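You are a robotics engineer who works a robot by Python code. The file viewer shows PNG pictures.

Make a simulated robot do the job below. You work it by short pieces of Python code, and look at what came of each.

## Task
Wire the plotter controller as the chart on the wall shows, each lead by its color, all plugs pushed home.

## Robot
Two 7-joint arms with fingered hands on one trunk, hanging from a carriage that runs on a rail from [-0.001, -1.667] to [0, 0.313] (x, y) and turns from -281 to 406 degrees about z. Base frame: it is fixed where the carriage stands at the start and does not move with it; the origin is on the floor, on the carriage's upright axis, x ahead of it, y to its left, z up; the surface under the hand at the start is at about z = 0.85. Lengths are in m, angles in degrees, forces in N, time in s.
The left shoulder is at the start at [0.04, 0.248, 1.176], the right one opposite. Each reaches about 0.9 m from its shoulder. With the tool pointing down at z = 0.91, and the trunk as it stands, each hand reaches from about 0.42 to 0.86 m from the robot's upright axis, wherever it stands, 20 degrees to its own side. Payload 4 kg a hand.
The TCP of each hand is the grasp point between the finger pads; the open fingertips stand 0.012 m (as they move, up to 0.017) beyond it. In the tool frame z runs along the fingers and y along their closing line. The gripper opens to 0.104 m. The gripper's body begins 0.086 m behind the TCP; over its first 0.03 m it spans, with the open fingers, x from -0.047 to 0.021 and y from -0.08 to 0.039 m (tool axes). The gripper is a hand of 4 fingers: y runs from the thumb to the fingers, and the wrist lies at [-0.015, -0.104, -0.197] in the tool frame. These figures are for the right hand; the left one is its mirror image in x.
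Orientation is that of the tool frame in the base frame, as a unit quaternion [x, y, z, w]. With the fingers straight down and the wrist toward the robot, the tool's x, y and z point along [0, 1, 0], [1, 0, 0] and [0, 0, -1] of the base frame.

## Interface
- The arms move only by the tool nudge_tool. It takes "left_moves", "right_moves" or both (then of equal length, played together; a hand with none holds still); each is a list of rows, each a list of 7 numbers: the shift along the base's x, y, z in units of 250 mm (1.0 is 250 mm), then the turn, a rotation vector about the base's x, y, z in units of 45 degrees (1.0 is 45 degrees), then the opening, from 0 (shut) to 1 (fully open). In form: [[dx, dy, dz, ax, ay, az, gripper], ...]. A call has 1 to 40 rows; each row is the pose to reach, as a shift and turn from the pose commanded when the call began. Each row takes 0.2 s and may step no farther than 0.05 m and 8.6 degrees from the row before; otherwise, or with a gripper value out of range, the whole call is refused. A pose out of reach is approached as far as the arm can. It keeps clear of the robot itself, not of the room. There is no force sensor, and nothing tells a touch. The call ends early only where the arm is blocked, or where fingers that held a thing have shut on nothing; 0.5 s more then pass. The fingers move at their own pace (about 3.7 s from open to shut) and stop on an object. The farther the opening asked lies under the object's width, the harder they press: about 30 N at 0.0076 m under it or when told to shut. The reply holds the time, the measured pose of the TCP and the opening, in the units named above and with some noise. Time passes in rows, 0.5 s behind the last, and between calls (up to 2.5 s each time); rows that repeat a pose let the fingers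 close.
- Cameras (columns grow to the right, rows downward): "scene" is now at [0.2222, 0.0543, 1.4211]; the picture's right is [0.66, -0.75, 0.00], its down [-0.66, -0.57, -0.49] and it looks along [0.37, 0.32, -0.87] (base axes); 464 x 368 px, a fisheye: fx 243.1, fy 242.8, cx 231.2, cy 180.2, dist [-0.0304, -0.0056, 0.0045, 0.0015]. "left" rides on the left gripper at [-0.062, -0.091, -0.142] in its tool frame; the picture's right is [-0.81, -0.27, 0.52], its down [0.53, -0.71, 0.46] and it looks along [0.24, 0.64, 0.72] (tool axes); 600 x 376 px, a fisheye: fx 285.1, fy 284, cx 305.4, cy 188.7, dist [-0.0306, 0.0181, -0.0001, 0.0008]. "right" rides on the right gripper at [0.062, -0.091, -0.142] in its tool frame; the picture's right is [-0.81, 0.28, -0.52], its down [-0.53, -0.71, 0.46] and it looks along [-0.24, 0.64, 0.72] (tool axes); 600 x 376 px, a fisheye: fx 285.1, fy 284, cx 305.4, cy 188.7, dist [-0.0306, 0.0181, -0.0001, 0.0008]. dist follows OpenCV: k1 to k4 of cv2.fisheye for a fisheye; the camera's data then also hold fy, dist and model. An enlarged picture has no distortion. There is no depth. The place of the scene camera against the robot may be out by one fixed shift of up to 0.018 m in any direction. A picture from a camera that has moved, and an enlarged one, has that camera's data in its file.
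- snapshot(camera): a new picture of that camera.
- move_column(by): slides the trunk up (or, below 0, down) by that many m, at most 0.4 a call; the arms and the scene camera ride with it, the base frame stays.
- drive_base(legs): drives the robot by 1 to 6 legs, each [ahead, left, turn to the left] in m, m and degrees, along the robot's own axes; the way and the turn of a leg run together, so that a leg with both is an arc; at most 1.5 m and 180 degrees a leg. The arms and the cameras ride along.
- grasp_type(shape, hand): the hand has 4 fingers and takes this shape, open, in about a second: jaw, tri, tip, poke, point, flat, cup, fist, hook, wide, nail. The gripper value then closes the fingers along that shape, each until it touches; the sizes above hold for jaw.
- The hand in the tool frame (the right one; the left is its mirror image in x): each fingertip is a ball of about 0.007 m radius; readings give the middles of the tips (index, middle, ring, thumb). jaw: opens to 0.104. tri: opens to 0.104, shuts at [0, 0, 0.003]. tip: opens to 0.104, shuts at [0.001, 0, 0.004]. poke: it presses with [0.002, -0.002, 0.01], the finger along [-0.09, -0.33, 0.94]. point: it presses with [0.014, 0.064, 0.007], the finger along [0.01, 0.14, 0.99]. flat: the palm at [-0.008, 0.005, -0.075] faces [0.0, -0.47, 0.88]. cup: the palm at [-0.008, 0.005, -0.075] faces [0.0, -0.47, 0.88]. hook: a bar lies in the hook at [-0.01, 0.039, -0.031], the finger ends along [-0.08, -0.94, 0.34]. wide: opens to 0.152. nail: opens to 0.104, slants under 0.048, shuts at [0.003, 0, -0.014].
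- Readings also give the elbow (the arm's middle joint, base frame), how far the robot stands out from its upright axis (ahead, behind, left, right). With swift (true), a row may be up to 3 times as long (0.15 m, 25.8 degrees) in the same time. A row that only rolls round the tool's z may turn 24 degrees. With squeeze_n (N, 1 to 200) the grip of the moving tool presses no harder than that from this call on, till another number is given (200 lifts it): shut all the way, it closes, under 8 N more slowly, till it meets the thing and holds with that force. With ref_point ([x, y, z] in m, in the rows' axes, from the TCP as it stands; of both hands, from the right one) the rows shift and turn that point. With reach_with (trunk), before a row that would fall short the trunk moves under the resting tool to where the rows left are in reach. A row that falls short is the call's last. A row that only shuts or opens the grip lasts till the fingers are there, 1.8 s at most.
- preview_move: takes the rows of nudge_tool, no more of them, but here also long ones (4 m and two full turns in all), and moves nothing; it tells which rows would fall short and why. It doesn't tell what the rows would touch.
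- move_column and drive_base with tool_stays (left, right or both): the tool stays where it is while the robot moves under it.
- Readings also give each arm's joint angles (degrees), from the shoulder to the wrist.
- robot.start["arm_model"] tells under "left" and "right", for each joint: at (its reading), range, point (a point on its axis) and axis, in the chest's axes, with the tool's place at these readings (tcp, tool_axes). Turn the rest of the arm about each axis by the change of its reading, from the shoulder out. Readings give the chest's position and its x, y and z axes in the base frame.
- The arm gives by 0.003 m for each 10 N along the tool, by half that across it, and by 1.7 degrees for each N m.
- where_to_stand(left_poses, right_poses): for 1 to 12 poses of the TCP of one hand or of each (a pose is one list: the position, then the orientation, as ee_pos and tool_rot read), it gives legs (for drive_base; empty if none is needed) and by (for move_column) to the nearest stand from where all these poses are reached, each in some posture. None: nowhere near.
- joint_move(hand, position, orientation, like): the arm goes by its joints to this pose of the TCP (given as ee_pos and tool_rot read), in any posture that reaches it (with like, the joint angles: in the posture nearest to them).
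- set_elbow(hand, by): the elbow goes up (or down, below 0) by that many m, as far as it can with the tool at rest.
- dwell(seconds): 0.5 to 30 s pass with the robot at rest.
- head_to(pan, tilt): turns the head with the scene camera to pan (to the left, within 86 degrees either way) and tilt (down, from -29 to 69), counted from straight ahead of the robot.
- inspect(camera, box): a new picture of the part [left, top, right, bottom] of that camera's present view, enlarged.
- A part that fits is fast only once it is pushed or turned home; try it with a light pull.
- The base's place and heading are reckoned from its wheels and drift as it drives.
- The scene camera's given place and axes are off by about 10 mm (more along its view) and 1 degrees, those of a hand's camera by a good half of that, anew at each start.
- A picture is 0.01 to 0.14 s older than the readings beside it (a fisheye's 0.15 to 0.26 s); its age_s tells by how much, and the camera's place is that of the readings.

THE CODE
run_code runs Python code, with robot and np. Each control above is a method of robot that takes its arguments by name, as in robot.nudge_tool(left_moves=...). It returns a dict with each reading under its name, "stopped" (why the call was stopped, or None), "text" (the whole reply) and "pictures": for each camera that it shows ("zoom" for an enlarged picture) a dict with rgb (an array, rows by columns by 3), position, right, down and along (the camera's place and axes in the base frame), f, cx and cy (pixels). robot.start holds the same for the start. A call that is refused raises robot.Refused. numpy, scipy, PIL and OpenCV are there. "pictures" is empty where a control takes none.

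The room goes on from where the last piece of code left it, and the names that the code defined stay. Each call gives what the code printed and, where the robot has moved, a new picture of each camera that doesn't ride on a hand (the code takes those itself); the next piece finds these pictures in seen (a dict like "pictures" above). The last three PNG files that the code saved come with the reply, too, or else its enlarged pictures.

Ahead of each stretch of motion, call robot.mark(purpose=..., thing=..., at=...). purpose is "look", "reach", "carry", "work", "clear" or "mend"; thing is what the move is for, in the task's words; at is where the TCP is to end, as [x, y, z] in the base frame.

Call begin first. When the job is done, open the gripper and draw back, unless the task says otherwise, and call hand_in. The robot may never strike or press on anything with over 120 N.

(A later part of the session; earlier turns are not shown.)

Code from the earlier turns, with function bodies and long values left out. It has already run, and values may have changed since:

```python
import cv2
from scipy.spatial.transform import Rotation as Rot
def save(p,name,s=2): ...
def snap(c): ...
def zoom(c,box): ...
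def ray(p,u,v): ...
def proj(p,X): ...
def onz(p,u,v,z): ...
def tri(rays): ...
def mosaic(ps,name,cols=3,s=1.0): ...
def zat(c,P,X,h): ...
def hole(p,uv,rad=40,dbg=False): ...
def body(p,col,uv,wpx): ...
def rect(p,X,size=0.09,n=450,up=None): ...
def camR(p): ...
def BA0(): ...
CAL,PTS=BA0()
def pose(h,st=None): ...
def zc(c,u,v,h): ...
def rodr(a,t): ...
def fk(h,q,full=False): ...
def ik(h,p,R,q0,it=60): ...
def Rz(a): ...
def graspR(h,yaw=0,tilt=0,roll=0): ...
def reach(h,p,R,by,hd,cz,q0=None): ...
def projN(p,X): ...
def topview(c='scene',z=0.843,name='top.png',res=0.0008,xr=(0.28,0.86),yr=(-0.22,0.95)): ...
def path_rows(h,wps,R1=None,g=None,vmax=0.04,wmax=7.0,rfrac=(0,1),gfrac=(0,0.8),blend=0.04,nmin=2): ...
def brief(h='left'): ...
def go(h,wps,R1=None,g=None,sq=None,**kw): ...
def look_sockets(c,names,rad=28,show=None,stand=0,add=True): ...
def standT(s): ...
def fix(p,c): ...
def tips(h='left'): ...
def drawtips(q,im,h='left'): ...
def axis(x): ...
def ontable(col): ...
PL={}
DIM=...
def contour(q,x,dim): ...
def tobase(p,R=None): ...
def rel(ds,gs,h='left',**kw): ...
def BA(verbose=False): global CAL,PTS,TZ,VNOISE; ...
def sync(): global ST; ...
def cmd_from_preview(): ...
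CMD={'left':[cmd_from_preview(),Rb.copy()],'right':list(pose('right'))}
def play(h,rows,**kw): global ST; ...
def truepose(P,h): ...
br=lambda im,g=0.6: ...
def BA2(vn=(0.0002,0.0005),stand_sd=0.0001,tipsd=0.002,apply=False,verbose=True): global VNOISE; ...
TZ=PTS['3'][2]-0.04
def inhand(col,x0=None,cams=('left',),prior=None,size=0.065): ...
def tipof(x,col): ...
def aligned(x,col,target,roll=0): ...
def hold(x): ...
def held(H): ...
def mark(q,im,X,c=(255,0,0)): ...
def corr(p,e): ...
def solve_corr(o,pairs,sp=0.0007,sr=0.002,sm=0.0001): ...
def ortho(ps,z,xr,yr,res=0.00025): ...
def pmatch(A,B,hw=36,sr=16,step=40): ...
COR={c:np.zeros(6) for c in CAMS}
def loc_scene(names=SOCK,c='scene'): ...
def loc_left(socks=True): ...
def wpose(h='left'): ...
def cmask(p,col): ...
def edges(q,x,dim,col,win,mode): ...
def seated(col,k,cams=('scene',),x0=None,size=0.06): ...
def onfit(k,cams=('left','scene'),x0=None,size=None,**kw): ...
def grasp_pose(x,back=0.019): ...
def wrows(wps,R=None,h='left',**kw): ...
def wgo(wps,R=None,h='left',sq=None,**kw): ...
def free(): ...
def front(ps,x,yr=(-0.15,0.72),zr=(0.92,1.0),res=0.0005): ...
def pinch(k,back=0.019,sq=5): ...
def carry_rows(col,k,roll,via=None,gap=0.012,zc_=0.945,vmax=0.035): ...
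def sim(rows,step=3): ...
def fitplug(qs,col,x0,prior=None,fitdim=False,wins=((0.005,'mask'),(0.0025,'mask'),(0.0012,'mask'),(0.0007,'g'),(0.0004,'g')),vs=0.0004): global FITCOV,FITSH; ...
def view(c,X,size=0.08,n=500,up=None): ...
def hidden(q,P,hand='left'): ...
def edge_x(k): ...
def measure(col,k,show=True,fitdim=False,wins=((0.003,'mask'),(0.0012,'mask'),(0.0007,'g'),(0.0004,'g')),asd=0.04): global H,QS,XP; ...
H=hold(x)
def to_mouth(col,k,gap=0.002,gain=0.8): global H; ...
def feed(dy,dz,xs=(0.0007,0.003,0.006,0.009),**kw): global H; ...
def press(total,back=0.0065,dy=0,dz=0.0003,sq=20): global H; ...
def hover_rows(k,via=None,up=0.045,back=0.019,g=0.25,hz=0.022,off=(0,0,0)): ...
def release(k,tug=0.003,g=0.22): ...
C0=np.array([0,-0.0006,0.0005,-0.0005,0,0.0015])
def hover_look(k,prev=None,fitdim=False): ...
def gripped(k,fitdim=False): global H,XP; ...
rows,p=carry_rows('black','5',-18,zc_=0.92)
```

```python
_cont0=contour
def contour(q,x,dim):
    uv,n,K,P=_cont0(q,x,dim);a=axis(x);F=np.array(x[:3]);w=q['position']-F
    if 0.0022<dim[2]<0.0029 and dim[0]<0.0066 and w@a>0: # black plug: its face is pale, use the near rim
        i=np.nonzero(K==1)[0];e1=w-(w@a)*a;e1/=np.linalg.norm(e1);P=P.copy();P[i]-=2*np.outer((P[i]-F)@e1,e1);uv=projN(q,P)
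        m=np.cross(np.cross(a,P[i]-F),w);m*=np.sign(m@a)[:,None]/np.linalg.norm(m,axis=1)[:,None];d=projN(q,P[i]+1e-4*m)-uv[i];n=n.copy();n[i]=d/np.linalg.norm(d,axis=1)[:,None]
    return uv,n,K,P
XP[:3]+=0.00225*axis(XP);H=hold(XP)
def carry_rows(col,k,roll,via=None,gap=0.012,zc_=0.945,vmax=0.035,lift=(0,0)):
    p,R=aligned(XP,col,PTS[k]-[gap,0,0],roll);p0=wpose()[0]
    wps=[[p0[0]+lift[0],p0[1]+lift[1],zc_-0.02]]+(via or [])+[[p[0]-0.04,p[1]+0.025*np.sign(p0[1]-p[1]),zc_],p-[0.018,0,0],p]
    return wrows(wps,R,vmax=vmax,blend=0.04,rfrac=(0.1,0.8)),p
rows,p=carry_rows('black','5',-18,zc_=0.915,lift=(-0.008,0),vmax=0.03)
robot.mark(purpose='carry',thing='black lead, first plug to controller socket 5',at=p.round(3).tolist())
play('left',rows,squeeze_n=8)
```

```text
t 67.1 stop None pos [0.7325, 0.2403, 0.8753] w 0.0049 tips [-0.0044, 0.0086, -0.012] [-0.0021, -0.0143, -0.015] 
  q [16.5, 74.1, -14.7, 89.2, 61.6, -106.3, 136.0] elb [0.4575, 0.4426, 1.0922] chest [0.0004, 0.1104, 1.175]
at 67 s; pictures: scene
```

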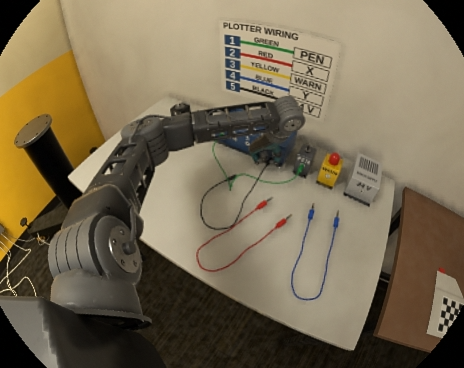

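```python
WB=((0.003,'g'),(0.0015,'g'),(0.0008,'g'),(0.0004,'g'))
x=measure('black','5',wins=WB)
```

```text
loc scene [-0.1333  0.0894  0.0636  0.0742  0.3021  0.0524] {'2': 0.04, '3': 0.05, 'WARN': 0.02, '24V': 0.02}
loc left [-2.0915 -2.0676  0.4296 -0.6269  2.0097 -1.2147] 55 0 res 0.0248637561200295
edge [0.7771 0.7772 0.7771 0.7771 0.7771]
black front [0.7541 0.242  0.8893] yaw,pitch [-1.2 -0.1] sd [0.1 0.1 0.2] [0.3 0.9] edges [53, 58] shift mm [[-0.03, -0.05], [-0.06, 0.1]] 
in hand (array([-0.0226, -0.003 , -0.0119]), array([-0.9996, -0.0255,  0.0087])) change mm [-0.8405  0.0616  1.5465] 
TIP-SOCKET mm [-12.9678  -0.4587  -2.1062] pred [-13.8073   0.1367  -0.6188] FRONT-SOCKET [-22.3657  -0.2582  -2.0938]
m.png tile 640 640
at 67 s; pictures: m.png
```

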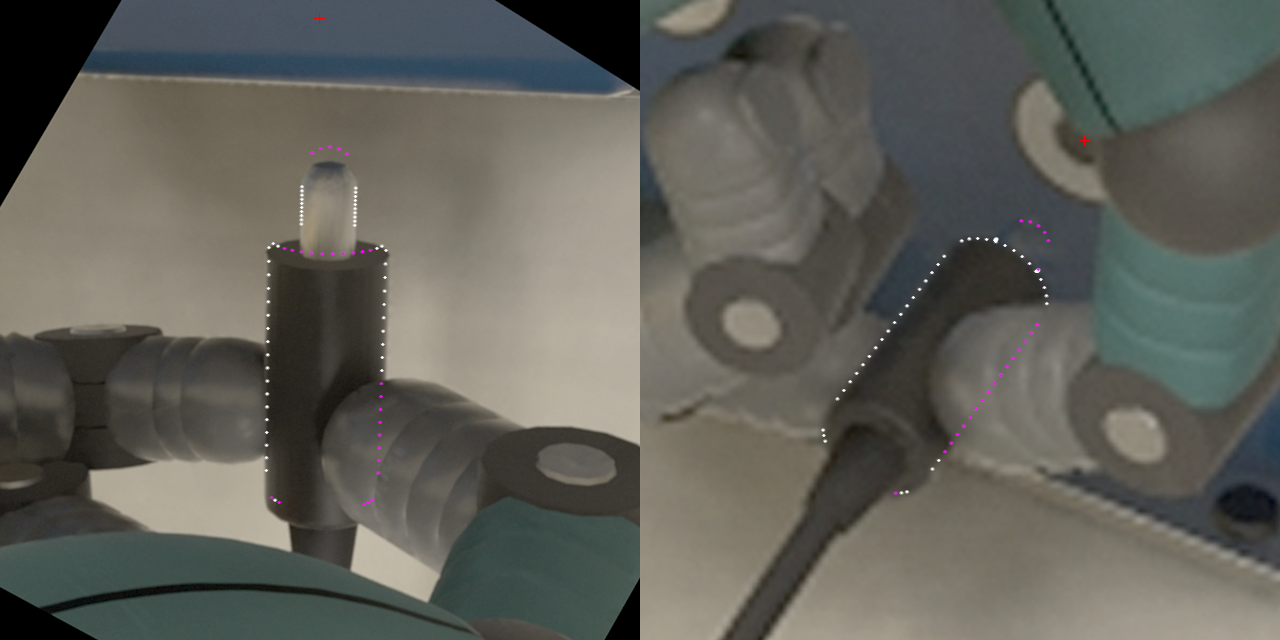

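```python
_cont_near=contour;contour=_cont0
x=measure('black','5',fitdim=True,wins=((0.002,'g'),(0.0012,'g'),(0.0008,'g'),(0.0004,'g')))
```

```text
loc scene [-0.1317  0.082   0.0619  0.0803  0.3029  0.058 ] {'2': 0.04, '3': 0.05, 'WARN': 0.01, '24V': 0.02}
loc left [-2.0988 -2.0693  0.4259 -0.602   2.0099 -1.2736] 55 0 res 0.022443733766193515
edge [0.7771 0.7772 0.7771 0.7771 0.7771]
black front [0.7529 0.2417 0.8903] yaw,pitch [-1.1  0.4] sd [0.1 0.1 0.2] [0.3 0.9] edges [63, 61] shift mm [[-0.05, -0.01], [0.01, 0.05]] [ 6.0736 27.439   2.793   9.4389]
in hand (array([-0.0214, -0.0035, -0.0127]), array([-0.9997, -0.0257, -0.0004])) change mm [ 0.3629 -0.507   0.7127] 
TIP-SOCKET mm [-14.1734  -0.7227  -1.0575] pred [-13.812    0.1405  -0.6214] FRONT-SOCKET [-23.5715  -0.5462  -1.1273]
m.png tile 640 640
at 67 s; pictures: m.png
```

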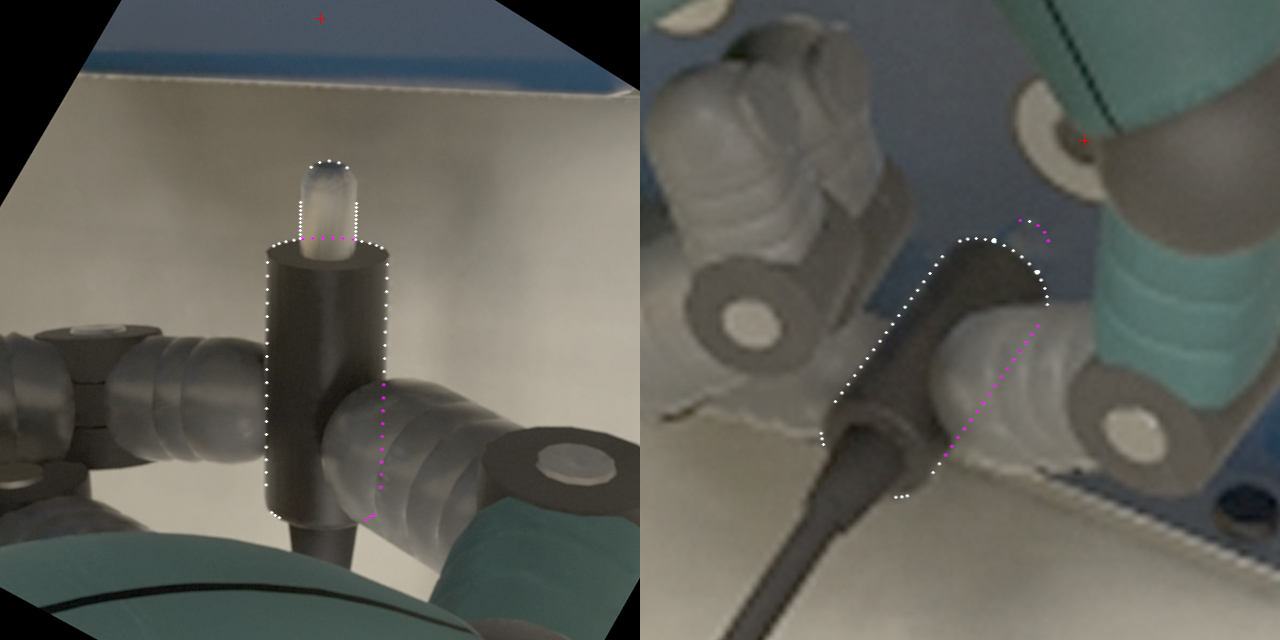

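```python
DIM['black']=[0.00607,0.0274,0.00277,0.00944];WB=((0.002,'g'),(0.0012,'g'),(0.0008,'g'),(0.0004,'g'))
to_mouth('black','5')
```

```text
shift [12.0658  0.2602  1.2405]
t 68.1 stop None pos [0.7437, 0.2401, 0.8781] w 0.0049 tips [-0.0044, 0.0086, -0.012] [-0.0021, -0.0143, -0.015] 
  q [20.3, 72.1, -16.1, 86.0, 59.4, -107.5, 134.5] elb [0.4649, 0.4338, 1.0846] chest [0.0004, 0.1104, 1.175]
at 68 s; pictures: scene
```

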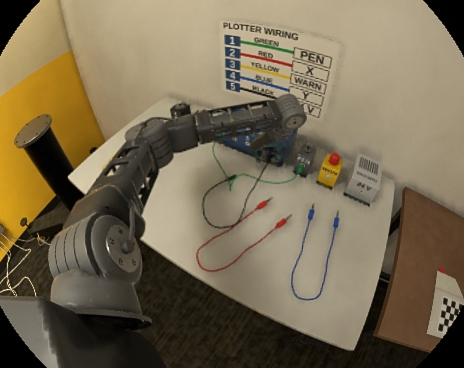

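```python
x=measure('black','5',wins=WB[1:])
```

```text
loc scene [-0.0642  0.0521  0.0608  0.2156  0.0082  0.0252] {'3': 0.0, 'WARN': 0.02, '24V': 0.02}
loc left [-1.7151 -2.0004 -0.3731 -0.9737  1.5495 -2.4822] 58 0 res 0.017976602318278485
edge [0.7771 0.7773 0.777  0.777  0.777 ]
black front [0.7641 0.2425 0.8911] yaw,pitch [-0.6  0.3] sd [0.2 0.1 0.3] [0.3 1. ] edges [30, 54] shift mm [[-0.04, -0.01], [0.04, 0.04]] 
in hand (array([-0.0212, -0.0034, -0.0124]), array([-0.9995, -0.0316,  0.0047])) change mm [0.1215 0.1264 0.3156] 
TIP-SOCKET mm [-2.9281  0.0986 -0.3068] pred [-2.8058  0.1456  0.0619] FRONT-SOCKET [-12.3674   0.1997  -0.3537]
m.png tile 640 640
at 68 s; pictures: m.png
```

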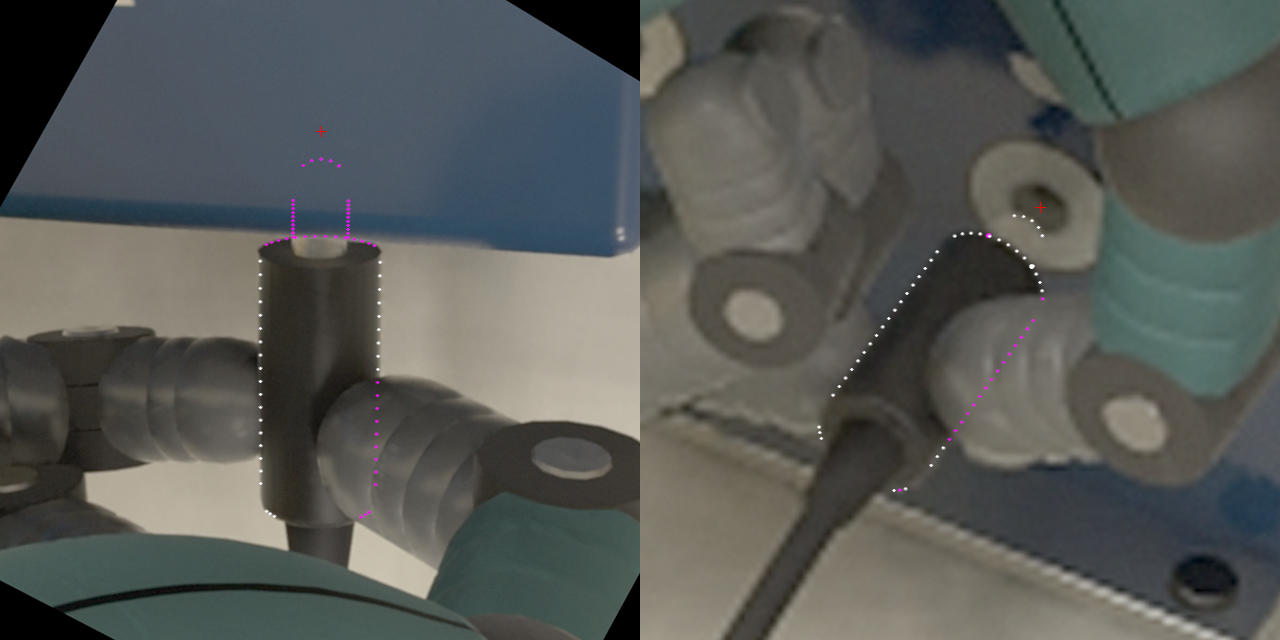

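```python
feed(0,0.3,xs=(0.002,0.005,0.0085));H0=H
def press(total,back=0.0065,dy=0,dz=0.0003,sq=20):
    n=int(np.ceil((total-0.001)/0.004));xs=np.r_[0.001,np.linspace(0.001,total,n+1)[1:],total,total-back/2,total-back]
    rel([[a,dy*min(1,a/0.008),dz*min(1,a/0.008)] for a in xs],0.0,squeeze_n=sq)
press(0.014)
```

```text
t 69.0 stop None pos [0.751, 0.2422, 0.8755] w 0.0046 tips [-0.0025, 0.009, -0.012] [-0.0003, -0.0133, -0.015] 
  q [22.9, 70.7, -17.3, 83.6, 57.8, -108.1, 132.7] elb [0.4651, 0.4244, 1.0817] chest [-0.0002, 0.1121, 1.1756]
t 71.0 stop None pos [0.7562, 0.2409, 0.8756] w 0.0037 tips [-0.0035, 0.0077, -0.013] [0.0019, -0.0122, -0.0166] 
  q [24.4, 69.8, -17.9, 82.1, 56.6, -108.3, 131.7] elb [0.4702, 0.4222, 1.0732] chest [-0.0006, 0.1122, 1.1755]
at 71 s; pictures: scene
```

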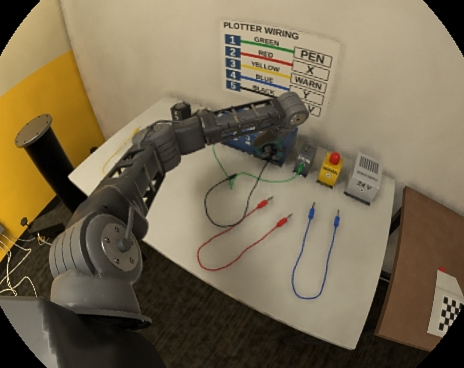

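```python
def seated(col,k,cams=('scene',),x0=None,size=0.06):
    S=PTS[k];x0=np.r_[S-[0.0005,0,0],0,0] if x0 is None else x0;qs=[view(c,S-[0.012,0,0],size,600) for c in cams];D0=list(DIM[col]);DIM[col]=D0[:3]+[0.02]
    x,t,d=fitplug(qs,col,x0,lambda x:np.r_[(x[1:3]-S[1:3])/0.0002,x[3:]/0.02],wins=WB if col=='black' else ((0.004,'mask'),(0.0015,'mask'),(0.0007,'g'),(0.0004,'g')),vs=0.00012);DIM[col]=D0
    print('SEAT',k,(x[:3]-S)*1000);return [br(i) for i in t],qs
x=measure('black','5',wins=((0.003,'g'),)+WB);t,_=seated('black','5');print(CMD['left'][0],pose('left')[0]);_=topview(z=TZ+0.004)
mosaic(t+[br(view('scene',[0.63,0.33,0.857],0.16,600)['rgb'])],'n.png')
```

```text
loc scene [-0.3047  0.1158  0.0758  0.2064  1.0051  0.132 ] {'X': 0.01, '3': 0.02, 'WARN': 0.01, '24V': 0.02}
loc left [ 0.7681 -1.6864 -0.0545  0.1822 -0.4855 -0.0716] 65 0 res 0.016527606889322657
edge [0.7773 0.7773 0.7732 0.7772 0.7771]
black front [0.7738 0.2431 0.8899] yaw,pitch [-2.3 -1.2] sd [0.2 0.2 0.4] [0.7 1.6] edges [9, 29] shift mm [[-0.1, 0.01], [0.08, 0.06]] 
in hand (array([-0.0163, -0.0037, -0.0139]), array([-0.9977, -0.057 ,  0.0365])) change mm [ 4.9663 -0.3194 -1.544 ] 
TIP-SOCKET mm [ 6.8074  0.4264 -1.686 ] pred [11.7804  0.7015 -3.0597] FRONT-SOCKET [-2.6226  0.8117 -1.4885]
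m.png tile 640 640
black front [0.7736 0.2423 0.8914] yaw,pitch [-2.3 -0.9] sd [0.3 0.1 0.2] [0.5 1. ] edges [28] shift mm [[-0.02, -0.02]] 
SEAT 5 [-2.8476  0.0802  0.031 ]
[0.7606 0.2408 0.8789] [0.7567 0.2436 0.8756]
n.png tile 600 600
at 71 s; pictures: m.png, top.png, n.png
```

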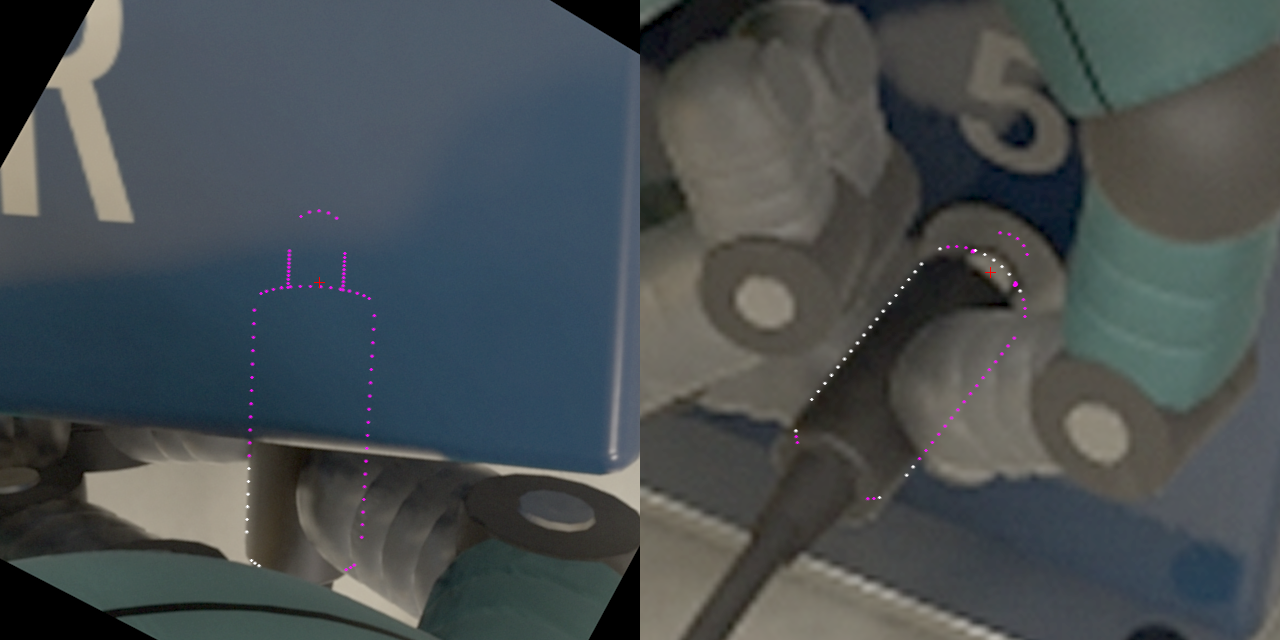

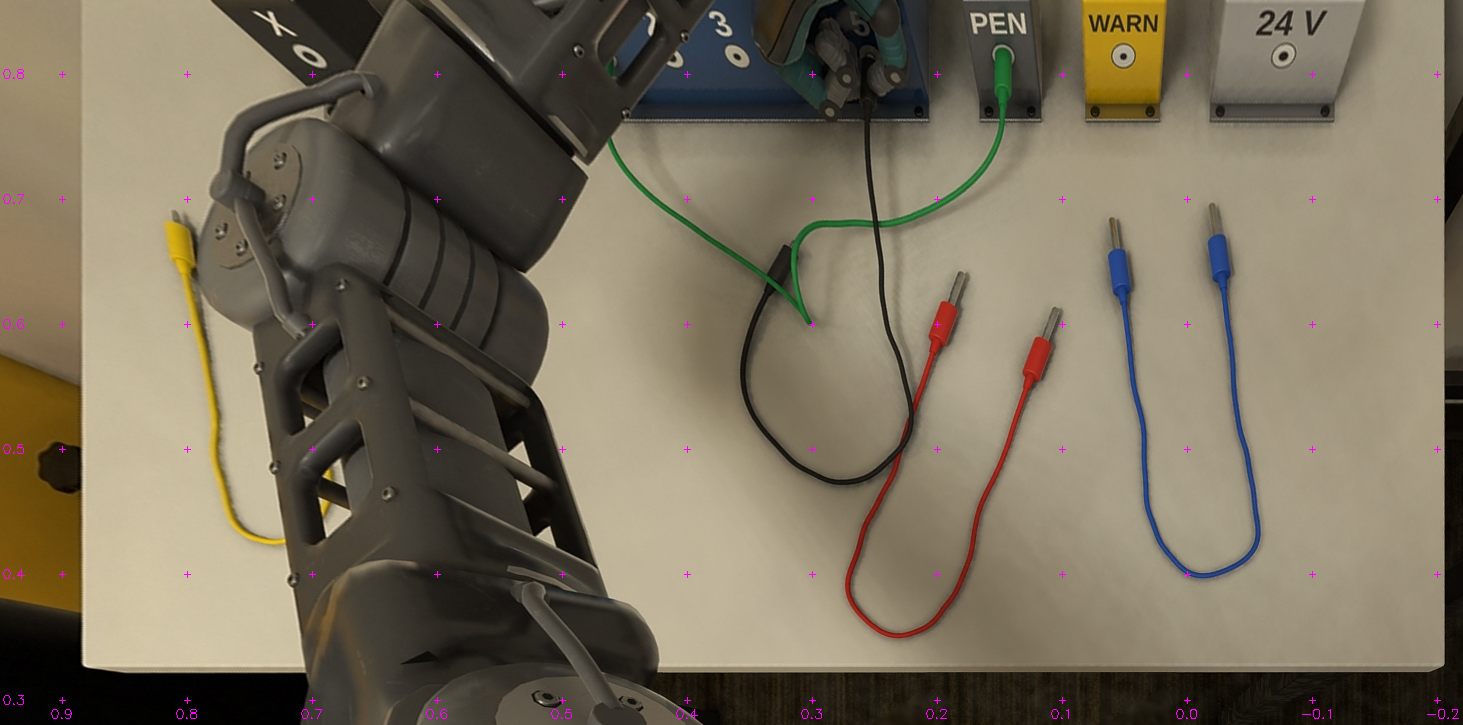

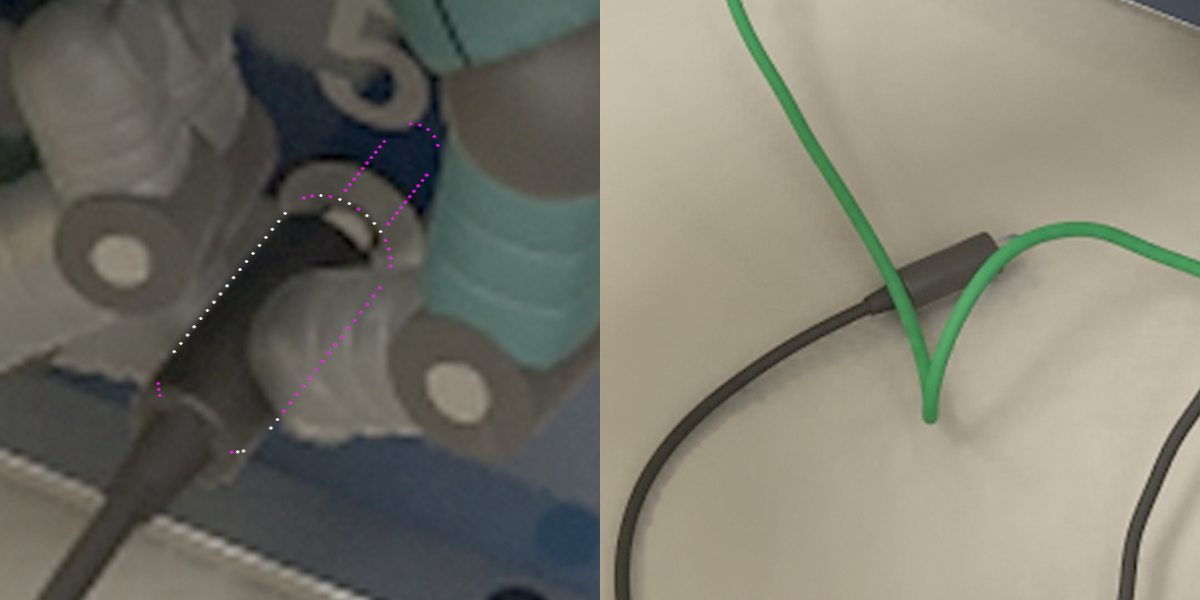

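```python
H=(np.array([-0.0135,-0.0037,-0.0145]),hold(x)[1]);x=measure('black','5',wins=WB[1:]);t,_=seated('black','5',x0=np.r_[PTS['5']-[0.006,0,0],-0.03,0])
a=view('left',x[:3]+[-0.005,0.005,0.04],0.12,600,[1,0,0]);mosaic(t+[br(a['rgb'])],'n.png');print(Rot.from_matrix(wpose()[1]@(Rot.from_euler('x',-18,degrees=True).as_matrix()@graspR('left')).T).as_rotvec(degrees=True),tips())
```

```text
loc scene [-0.3074  0.1247  0.0785  0.2023  1.0043  0.1218] {'X': 0.01, '3': 0.03, 'WARN': 0.0, '24V': 0.02}
loc left [ 0.7686 -1.6838 -0.0792  0.286  -0.4991 -0.0451] 64 0 res 0.01523619025133702
edge [0.7773 0.7773 0.7732 0.7772 0.7771]
black front [0.7725 0.2435 0.8893] yaw,pitch [-2.8  1.1] sd [1.4 0.4 1.4] [0.5 1.3] edges [8, 57] shift mm [[-0.08, -0.0], [0.06, 0.04]] 
in hand (array([-0.015 , -0.0032, -0.0135]), array([-0.9971, -0.0765,  0.0014])) change mm [-1.4537  0.5451  1.03  ] 
TIP-SOCKET mm [ 5.4781  0.7494 -1.9448] pred [ 4.0369  0.5833 -1.1641] FRONT-SOCKET [-3.9491  1.2088 -2.1191]
m.png tile 640 640
black front [0.77   0.2425 0.8915] yaw,pitch [-2.  -0.6] sd [0.3 0.1 0.2] [0.4 0.9] edges [40] shift mm [[-0.08, -0.06]] 
SEAT 5 [-6.4777  0.2534  0.0877]
n.png tile 600 600
[0.2304 0.2081 1.4114] [array([0.7608, 0.2534, 0.8856]), array([0.7559, 0.2354, 0.8951])]
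at 71 s; pictures: m.png, n.png
```

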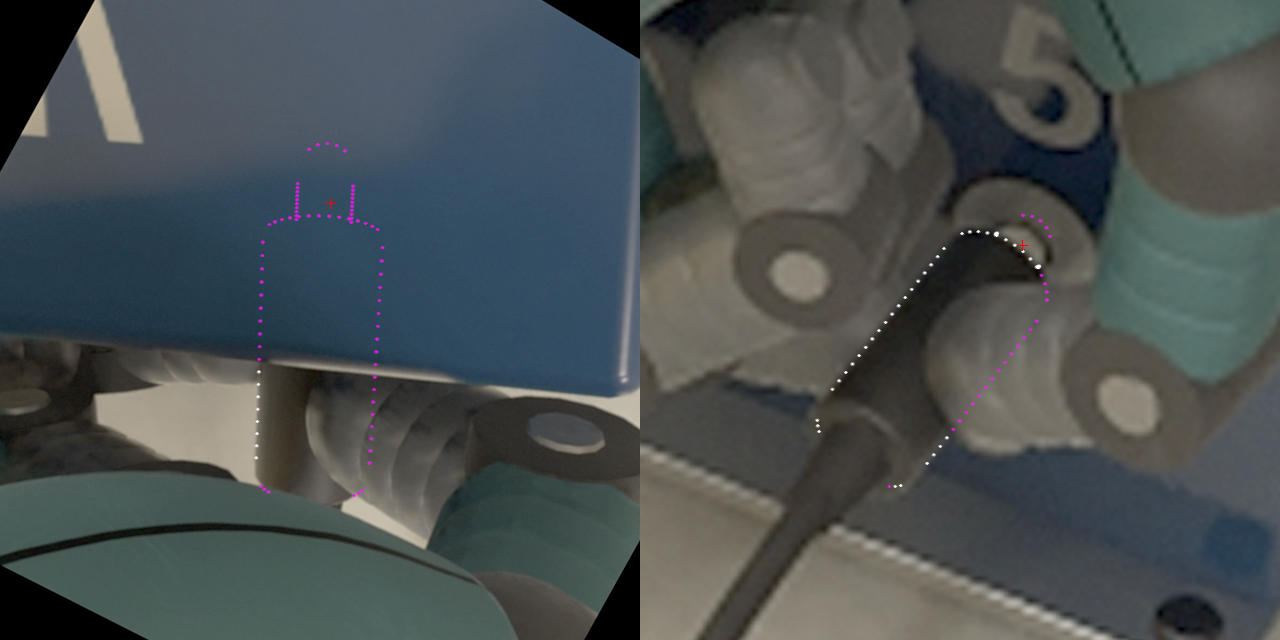

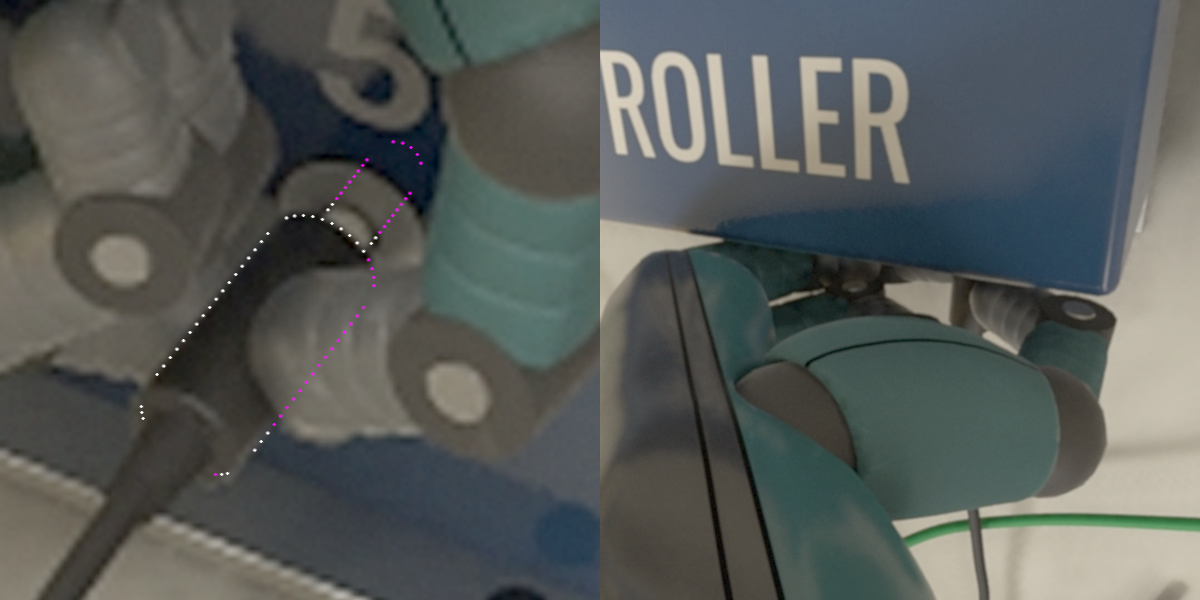

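```python
robot.mark(purpose='mend',thing='black lead, plug in controller socket 5',at=[0.745,0.241,0.878])
rel([[-0.002,0,0],[-0.003,0,0],[-0.0035,0,0],[-0.004,0,0],[-0.007,0,0],[-0.011,0,0],[-0.015,0,0]],0.0,squeeze_n=1)
```

```text
t 72.7 stop None pos [0.7474, 0.2415, 0.878] w 0.0048 tips [-0.0026, 0.0093, -0.0126] [-0.0029, -0.0133, -0.0152] 
  q [20.9, 71.5, -16.1, 85.3, 58.8, -107.8, 133.9] elb [0.4629, 0.4303, 1.0822] chest [0.0008, 0.1094, 1.1757]
at 73 s; pictures: scene
```

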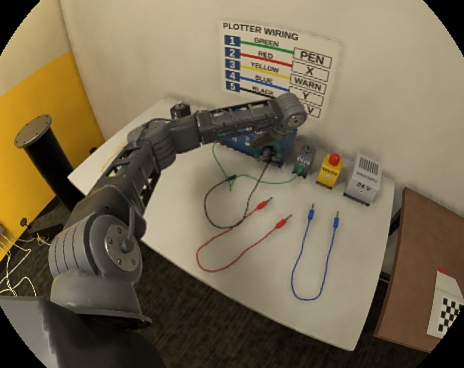

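```python
sync();loc_scene(['X','2','3','WARN','24V']);loc_left()
mosaic([br(view(c,PTS['5']-[0.02,0,0],0.07,640,u)['rgb']) for c,u in (('left',[1,0,0]),('scene',None))],'m.png');print(wpose()[0],CMD['left'][0])
```

```text
loc scene [ 0.0284  0.1326  0.0119  0.1266 -0.1809  0.0639] {'X': 0.01, '2': 0.01, '3': 0.01, 'WARN': 0.02, '24V': 0.02}
loc left [ 0.6689 -2.4213  1.1363  0.9849 -0.4589  1.3405] 61 0 res 0.050513723202926276
m.png tile 640 640
[0.7493 0.2423 0.879 ] [0.7456 0.2408 0.8789]
at 73 s; pictures: m.png
```

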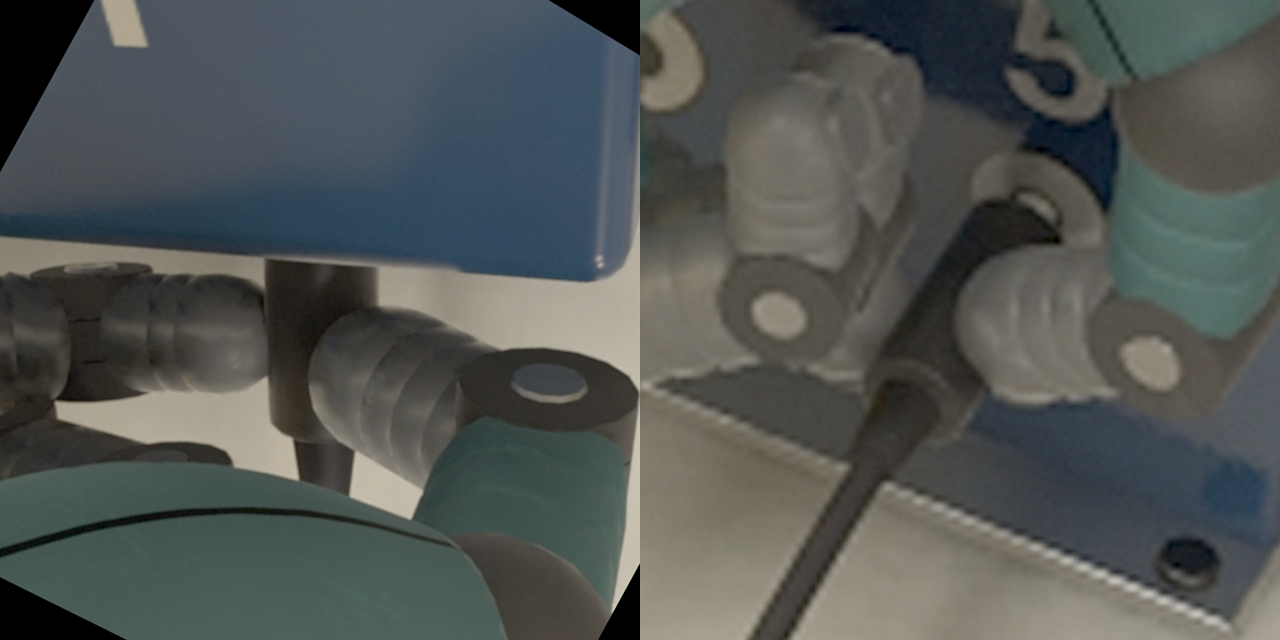

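```python
H=(np.array([-0.0207,-0.0034,-0.0124]),H[1]);x=measure('black','5',wins=WB,show=False)
rel([[-0.004,0,0],[-0.009,0,0],[-0.013,0,0]],0.0,squeeze_n=1)
```

```text
loc scene [ 0.0265  0.1411  0.0141  0.1204 -0.1821  0.0564] {'X': 0.01, '2': 0.01, '3': 0.01, 'WARN': 0.02, '24V': 0.02}
loc left [ 0.665  -2.4228  1.1378  0.9838 -0.4734  1.3242] 61 0 res 0.05021603249243584
edge [0.7772 0.7774 0.7771 0.7771 0.7771]
black front [0.7685 0.2427 0.8939] yaw,pitch [-4.4 -3.9] sd [0.2 0.1 0.3] [0.5 1.1] edges [5, 29] shift mm [[0.08, -0.0], [-0.07, -0.04]] 
in hand (array([-0.0192, -0.0046, -0.0141]), array([-0.9926, -0.0761,  0.095 ])) change mm [ 1.4789 -1.1933 -1.7448] 
TIP-SOCKET mm [ 1.4687 -0.2723  1.827 ] pred [2.9724 0.7078 0.2716] FRONT-SOCKET [-7.9219  0.4548  2.4611]
t 73.8 stop None pos [0.7322, 0.2418, 0.8788] w 0.0038 tips [-0.0042, 0.0053, -0.0138] [-0.0022, -0.0115, -0.0159] 
  q [16.5, 73.8, -14.1, 89.0, 61.5, -107.0, 136.6] elb [0.4608, 0.443, 1.09] chest [0.0003, 0.1095, 1.1757]
at 74 s; pictures: scene, 794_zoom.png, 796_zoom.png, 798_zoom.png
```

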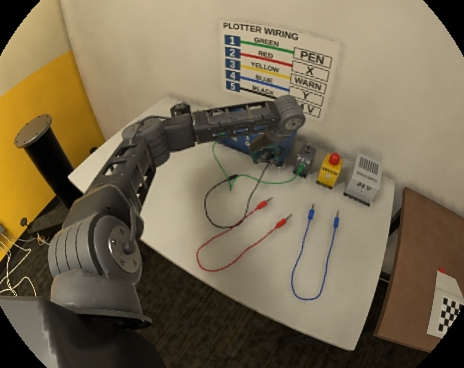

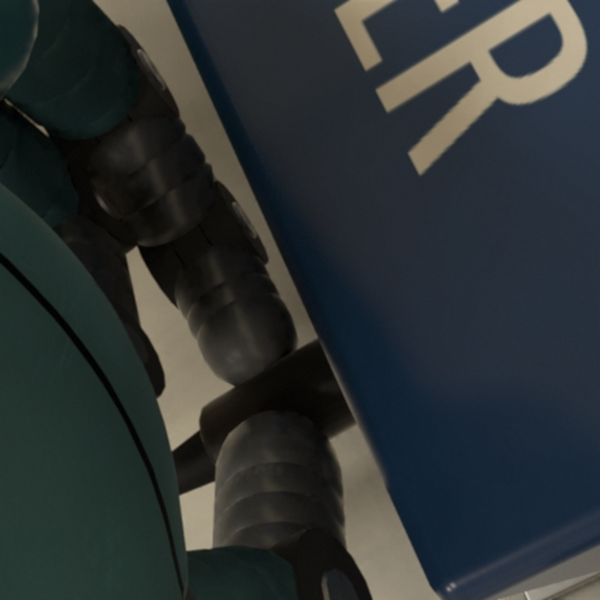

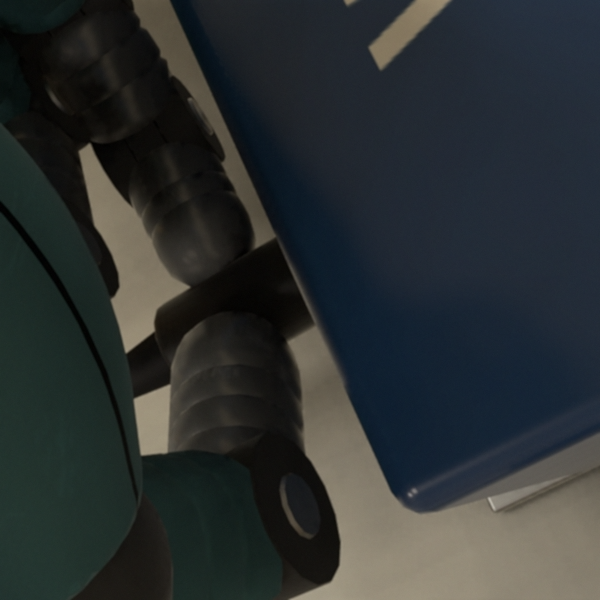

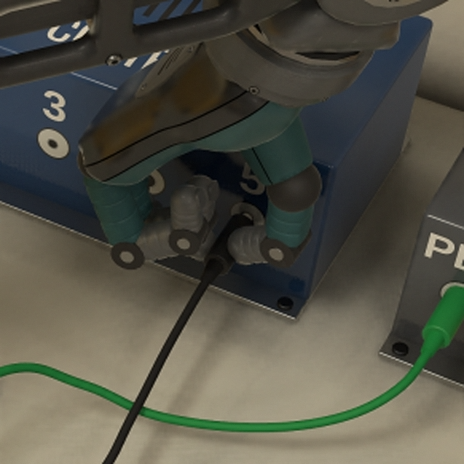

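```python
sync();loc_left();H=hold(XP);x=measure('black','5',wins=WB,show=False)
mosaic([br(view(c,PTS['5']-[0.028,0,0],0.07,640,u)['rgb']) for c,u in (('left',[1,0,0]),('scene',None))],'m.png');print(wpose()[0],CMD['left'][0],tips())
```

```text
loc left [-0.9333 -1.2685 -0.1326 -0.366   0.6501  0.7731] 55 0 res 0.015410716667670564
loc scene [-0.1021  0.0895  0.0321  0.0926  0.3075  0.1116] {'2': 0.05, '3': 0.05, 'WARN': 0.01, '24V': 0.01}
loc left [-0.9447 -1.2715 -0.1331 -0.351   0.6458  0.6868] 55 0 res 0.016582234325633487
edge [0.7772 0.7772 0.7771 0.777  0.777 ]
black front [0.7679 0.2414 0.8913] yaw,pitch [-5.3 -3.5] sd [0.4 0.3 0.7] [0.5 2.2] edges [18, 5] shift mm [[-0.01, -0.0], [0.01, 0.01]] 
in hand (array([-0.0343, -0.0052, -0.0117]), array([-0.9916, -0.0929,  0.0903])) change mm [ 0.6108 -0.4424  2.7904] 
TIP-SOCKET mm [ 0.8653 -1.709  -0.6273] pred [ 1.4615 -0.2715  1.827 ] FRONT-SOCKET [-8.5167 -0.832  -0.0587]
m.png tile 640 640
[0.7336 0.242  0.8787] [0.7326 0.2408 0.8789] [array([0.7376, 0.2513, 0.8902]), array([0.736 , 0.236 , 0.8974])]
at 74 s; pictures: m.png
```

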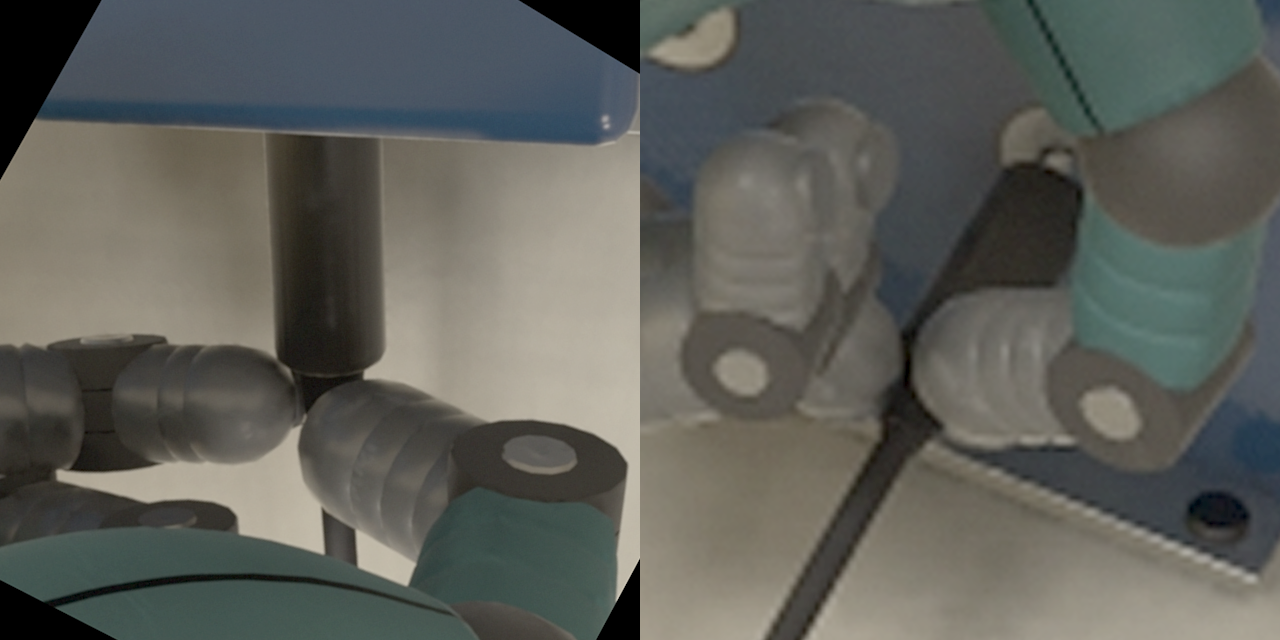

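```python
def insock(col,k,depth,yw=0,pt=0,cams=('left','scene')):
    S=PTS[k];x0=np.r_[S-[depth,0,0],yw,pt];qs=[view(c,S-[0.024,0,0],0.07,640,[1,0,0] if c=='left' else None) for c in cams]
    def pr(x):
        a=axis(x);m=x[:3]+a*(S[0]+0.001-x[0])/a[0];return np.r_[(m-S)[1:]/0.0002,x[3:]/0.06]
    x,t,d=fitplug(qs,col,x0,pr,wins=WB,vs=0.00012);print('front-socket',(x[:3]-S)*1000);mosaic([br(i) for i in t],'m.png');return x
x=insock('black','5',0.0075,0.02,0.02);print(hold(x),x[:3]-0.033*axis(x))
```

```text
black front [0.7709 0.2422 0.8905] yaw,pitch [0.7 6.6] sd [0.2 0.1 0.2] [0.3 1. ] edges [37, 16] shift mm [[-0.11, 0.0], [0.12, 0.05]] 
front-socket [-5.5925 -0.0958 -0.8579]
m.png tile 640 640
(array([-0.0372, -0.0043, -0.0112]), array([-0.993 , -0.0467, -0.1084])) [0.7381 0.2418 0.8868]
at 74 s; pictures: m.png
```

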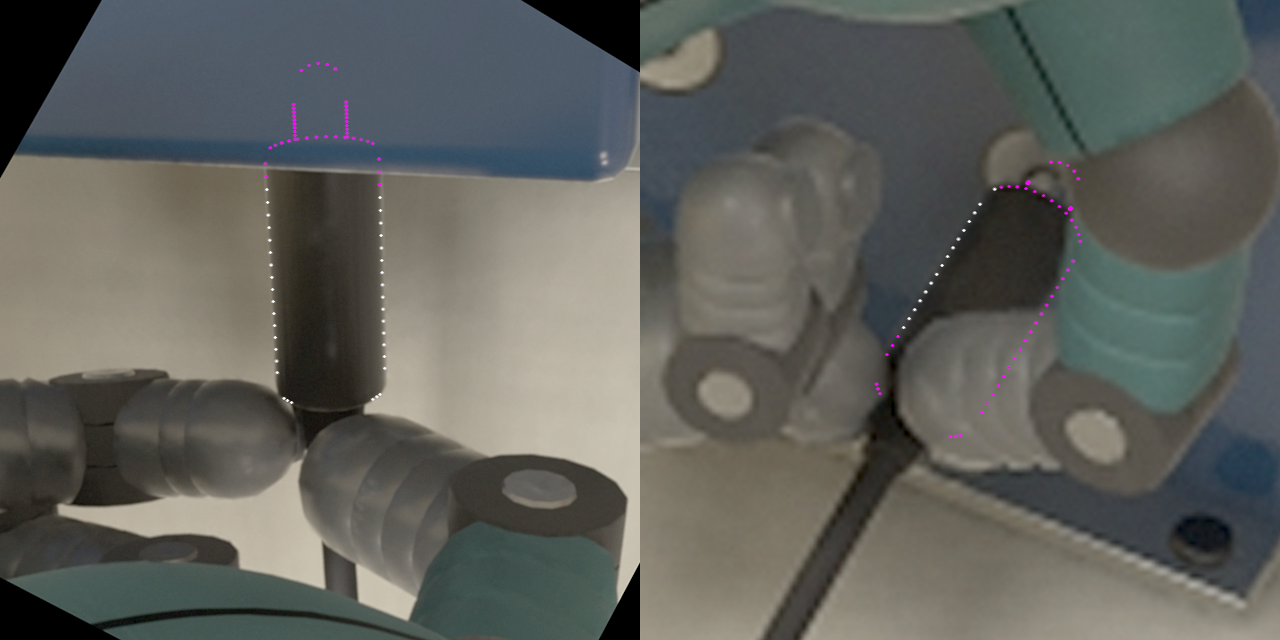

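```python
rel([[0,0,0],[0,-0.0008,-0.003]],0.16,squeeze_n=6)
```

```text
t 74.8 stop None pos [0.7325, 0.2396, 0.8749] w 0.0172 tips [-0.0031, 0.0161, -0.0141] [-0.003, -0.0156, -0.0148] 
  q [16.6, 73.4, -14.3, 88.9, 61.2, -106.9, 136.7] elb [0.463, 0.4372, 1.0872] chest [-0.0003, 0.1109, 1.1739]
at 75 s; pictures: scene
```

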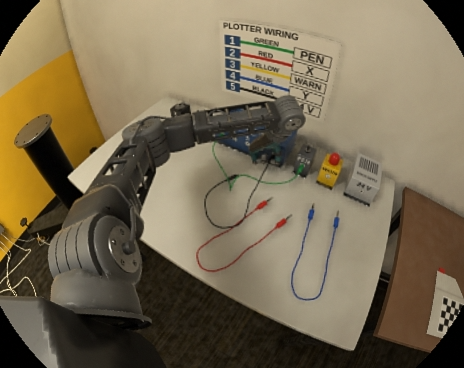

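```python
sync();loc_scene(['X','2','3','WARN','24V']);loc_left();x=insock('black','5',0.006,0.0,0.07);print(hold(x),x[:3]-0.033*axis(x),wpose()[0],tips());p,R=wpose();print('pinch pt',p+R@[-0.003,-0.0028,-0.0142])
```

```text
loc scene [ 0.016   0.146   0.0248  0.3638 -0.1847  0.0961] {'2': 0.05, '3': 0.05, 'WARN': 0.01, '24V': 0.01}
loc left [ 0.3071  1.5801  1.5524  2.9002 -0.4304  1.3617] 32 0 res 0.053625356882192825
black front [0.7711 0.2422 0.8906] yaw,pitch [1.1 6.1] sd [0.2 0.1 0.2] [0.3 0.8] edges [35, 23] shift mm [[-0.18, 0.01], [0.16, 0.07]] 
front-socket [-5.3834 -0.106  -0.8047]
m.png tile 640 640
(array([-0.0372, -0.0051, -0.0134]), array([-0.9941, -0.0367, -0.1017])) [0.7383 0.2415 0.8871] [0.7339 0.2421 0.8764] [array([0.7365, 0.2618, 0.8849]), array([0.7371, 0.2318, 0.8952])]
pinch pt [0.7369 0.2438 0.8907]
at 75 s; pictures: m.png
```

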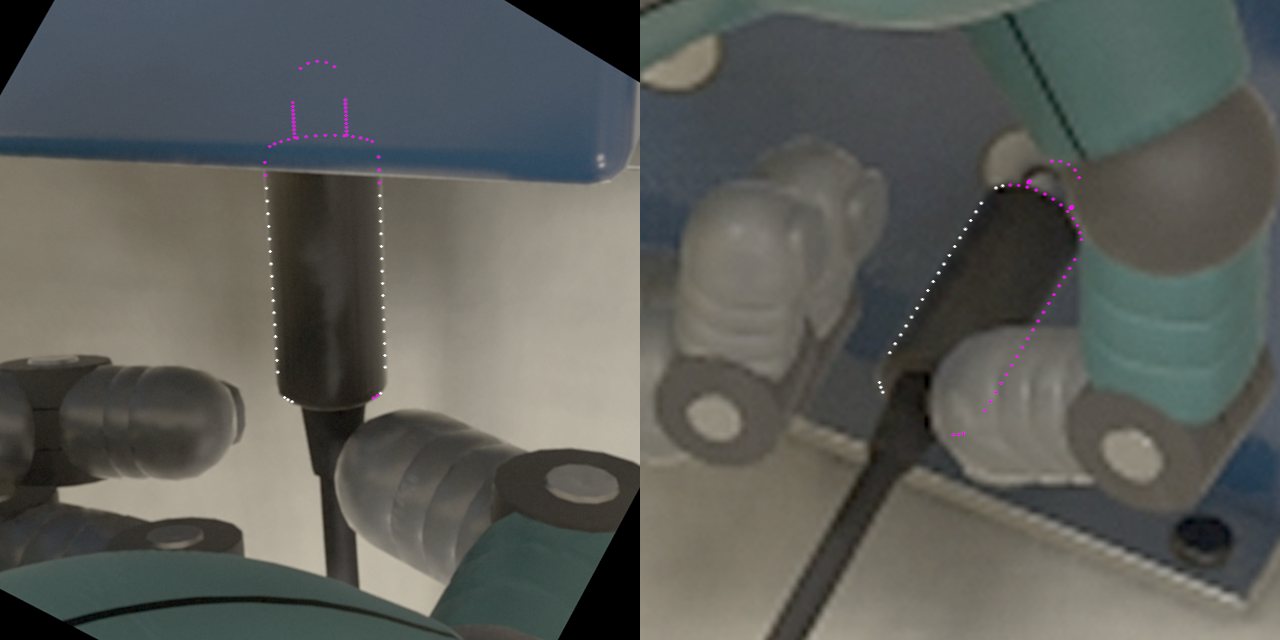

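```python
d=[0.0005,-0.002,-0.004]
rel([d,d,d,[0.001,-0.0016,-0.002],[0.0015,-0.0013,0.0002]],[0.16,0.16,0,0,0],squeeze_n=6)
```

```text
t 77.3 stop None pos [0.7321, 0.2398, 0.874] w 0.0032 tips [-0.0041, 0.0061, -0.0142] [-0.002, -0.011, -0.0161] 
  q [17.3, 72.9, -14.6, 88.5, 60.7, -107.2, 136.4] elb [0.4567, 0.4381, 1.0868] chest [-0.0008, 0.1111, 1.1739]
at 77 s; pictures: scene
```

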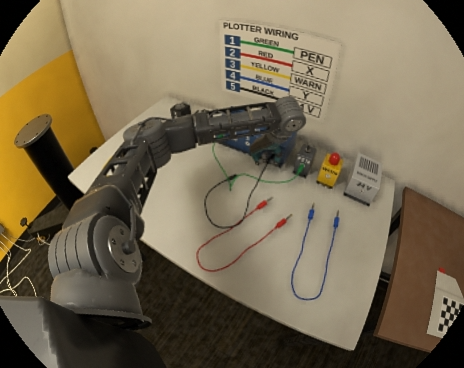

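```python
def state(col,k,depth,yw=0,pt=0):
    sync();loc_scene([s for s in free() if s!=k]);loc_left();x=insock(col,k,depth,yw,pt);p,R=wpose();print('in hand',hold(x)[0],'sleeve',x[:3]-0.033*axis(x),'pinch pt',p+R@[-0.003,-0.0028,-0.0142],'tcp',p,'cmd',CMD['left'][0]);return x
x=state('black','5',0.0055,0,0.02)
```

```text
loc scene [ 0.0768  0.0358  0.0039  0.1088 -0.3595  0.0518] {'3': 0.0, 'WARN': 0.01, '24V': 0.0}
loc left [-0.5549 -0.0008  0.6498  1.3352  0.3059  0.4698] 52 0 res 0.04392218023648522
black front [0.7711 0.2424 0.8914] yaw,pitch [-0.5  0. ] sd [0.2 0.1 0.2] [0.3 0.9] edges [35, 22] shift mm [[-0.16, 0.02], [0.13, 0.05]] 
front-socket [-5.3679  0.1296 -0.0302]
m.png tile 640 640
in hand [-0.037  -0.0037 -0.0163] sleeve [0.7381 0.2427 0.8913] pinch pt [0.7371 0.2417 0.8892] tcp [0.7341 0.24   0.8749] cmd [0.7341 0.2387 0.8761]
at 77 s; pictures: m.png
```

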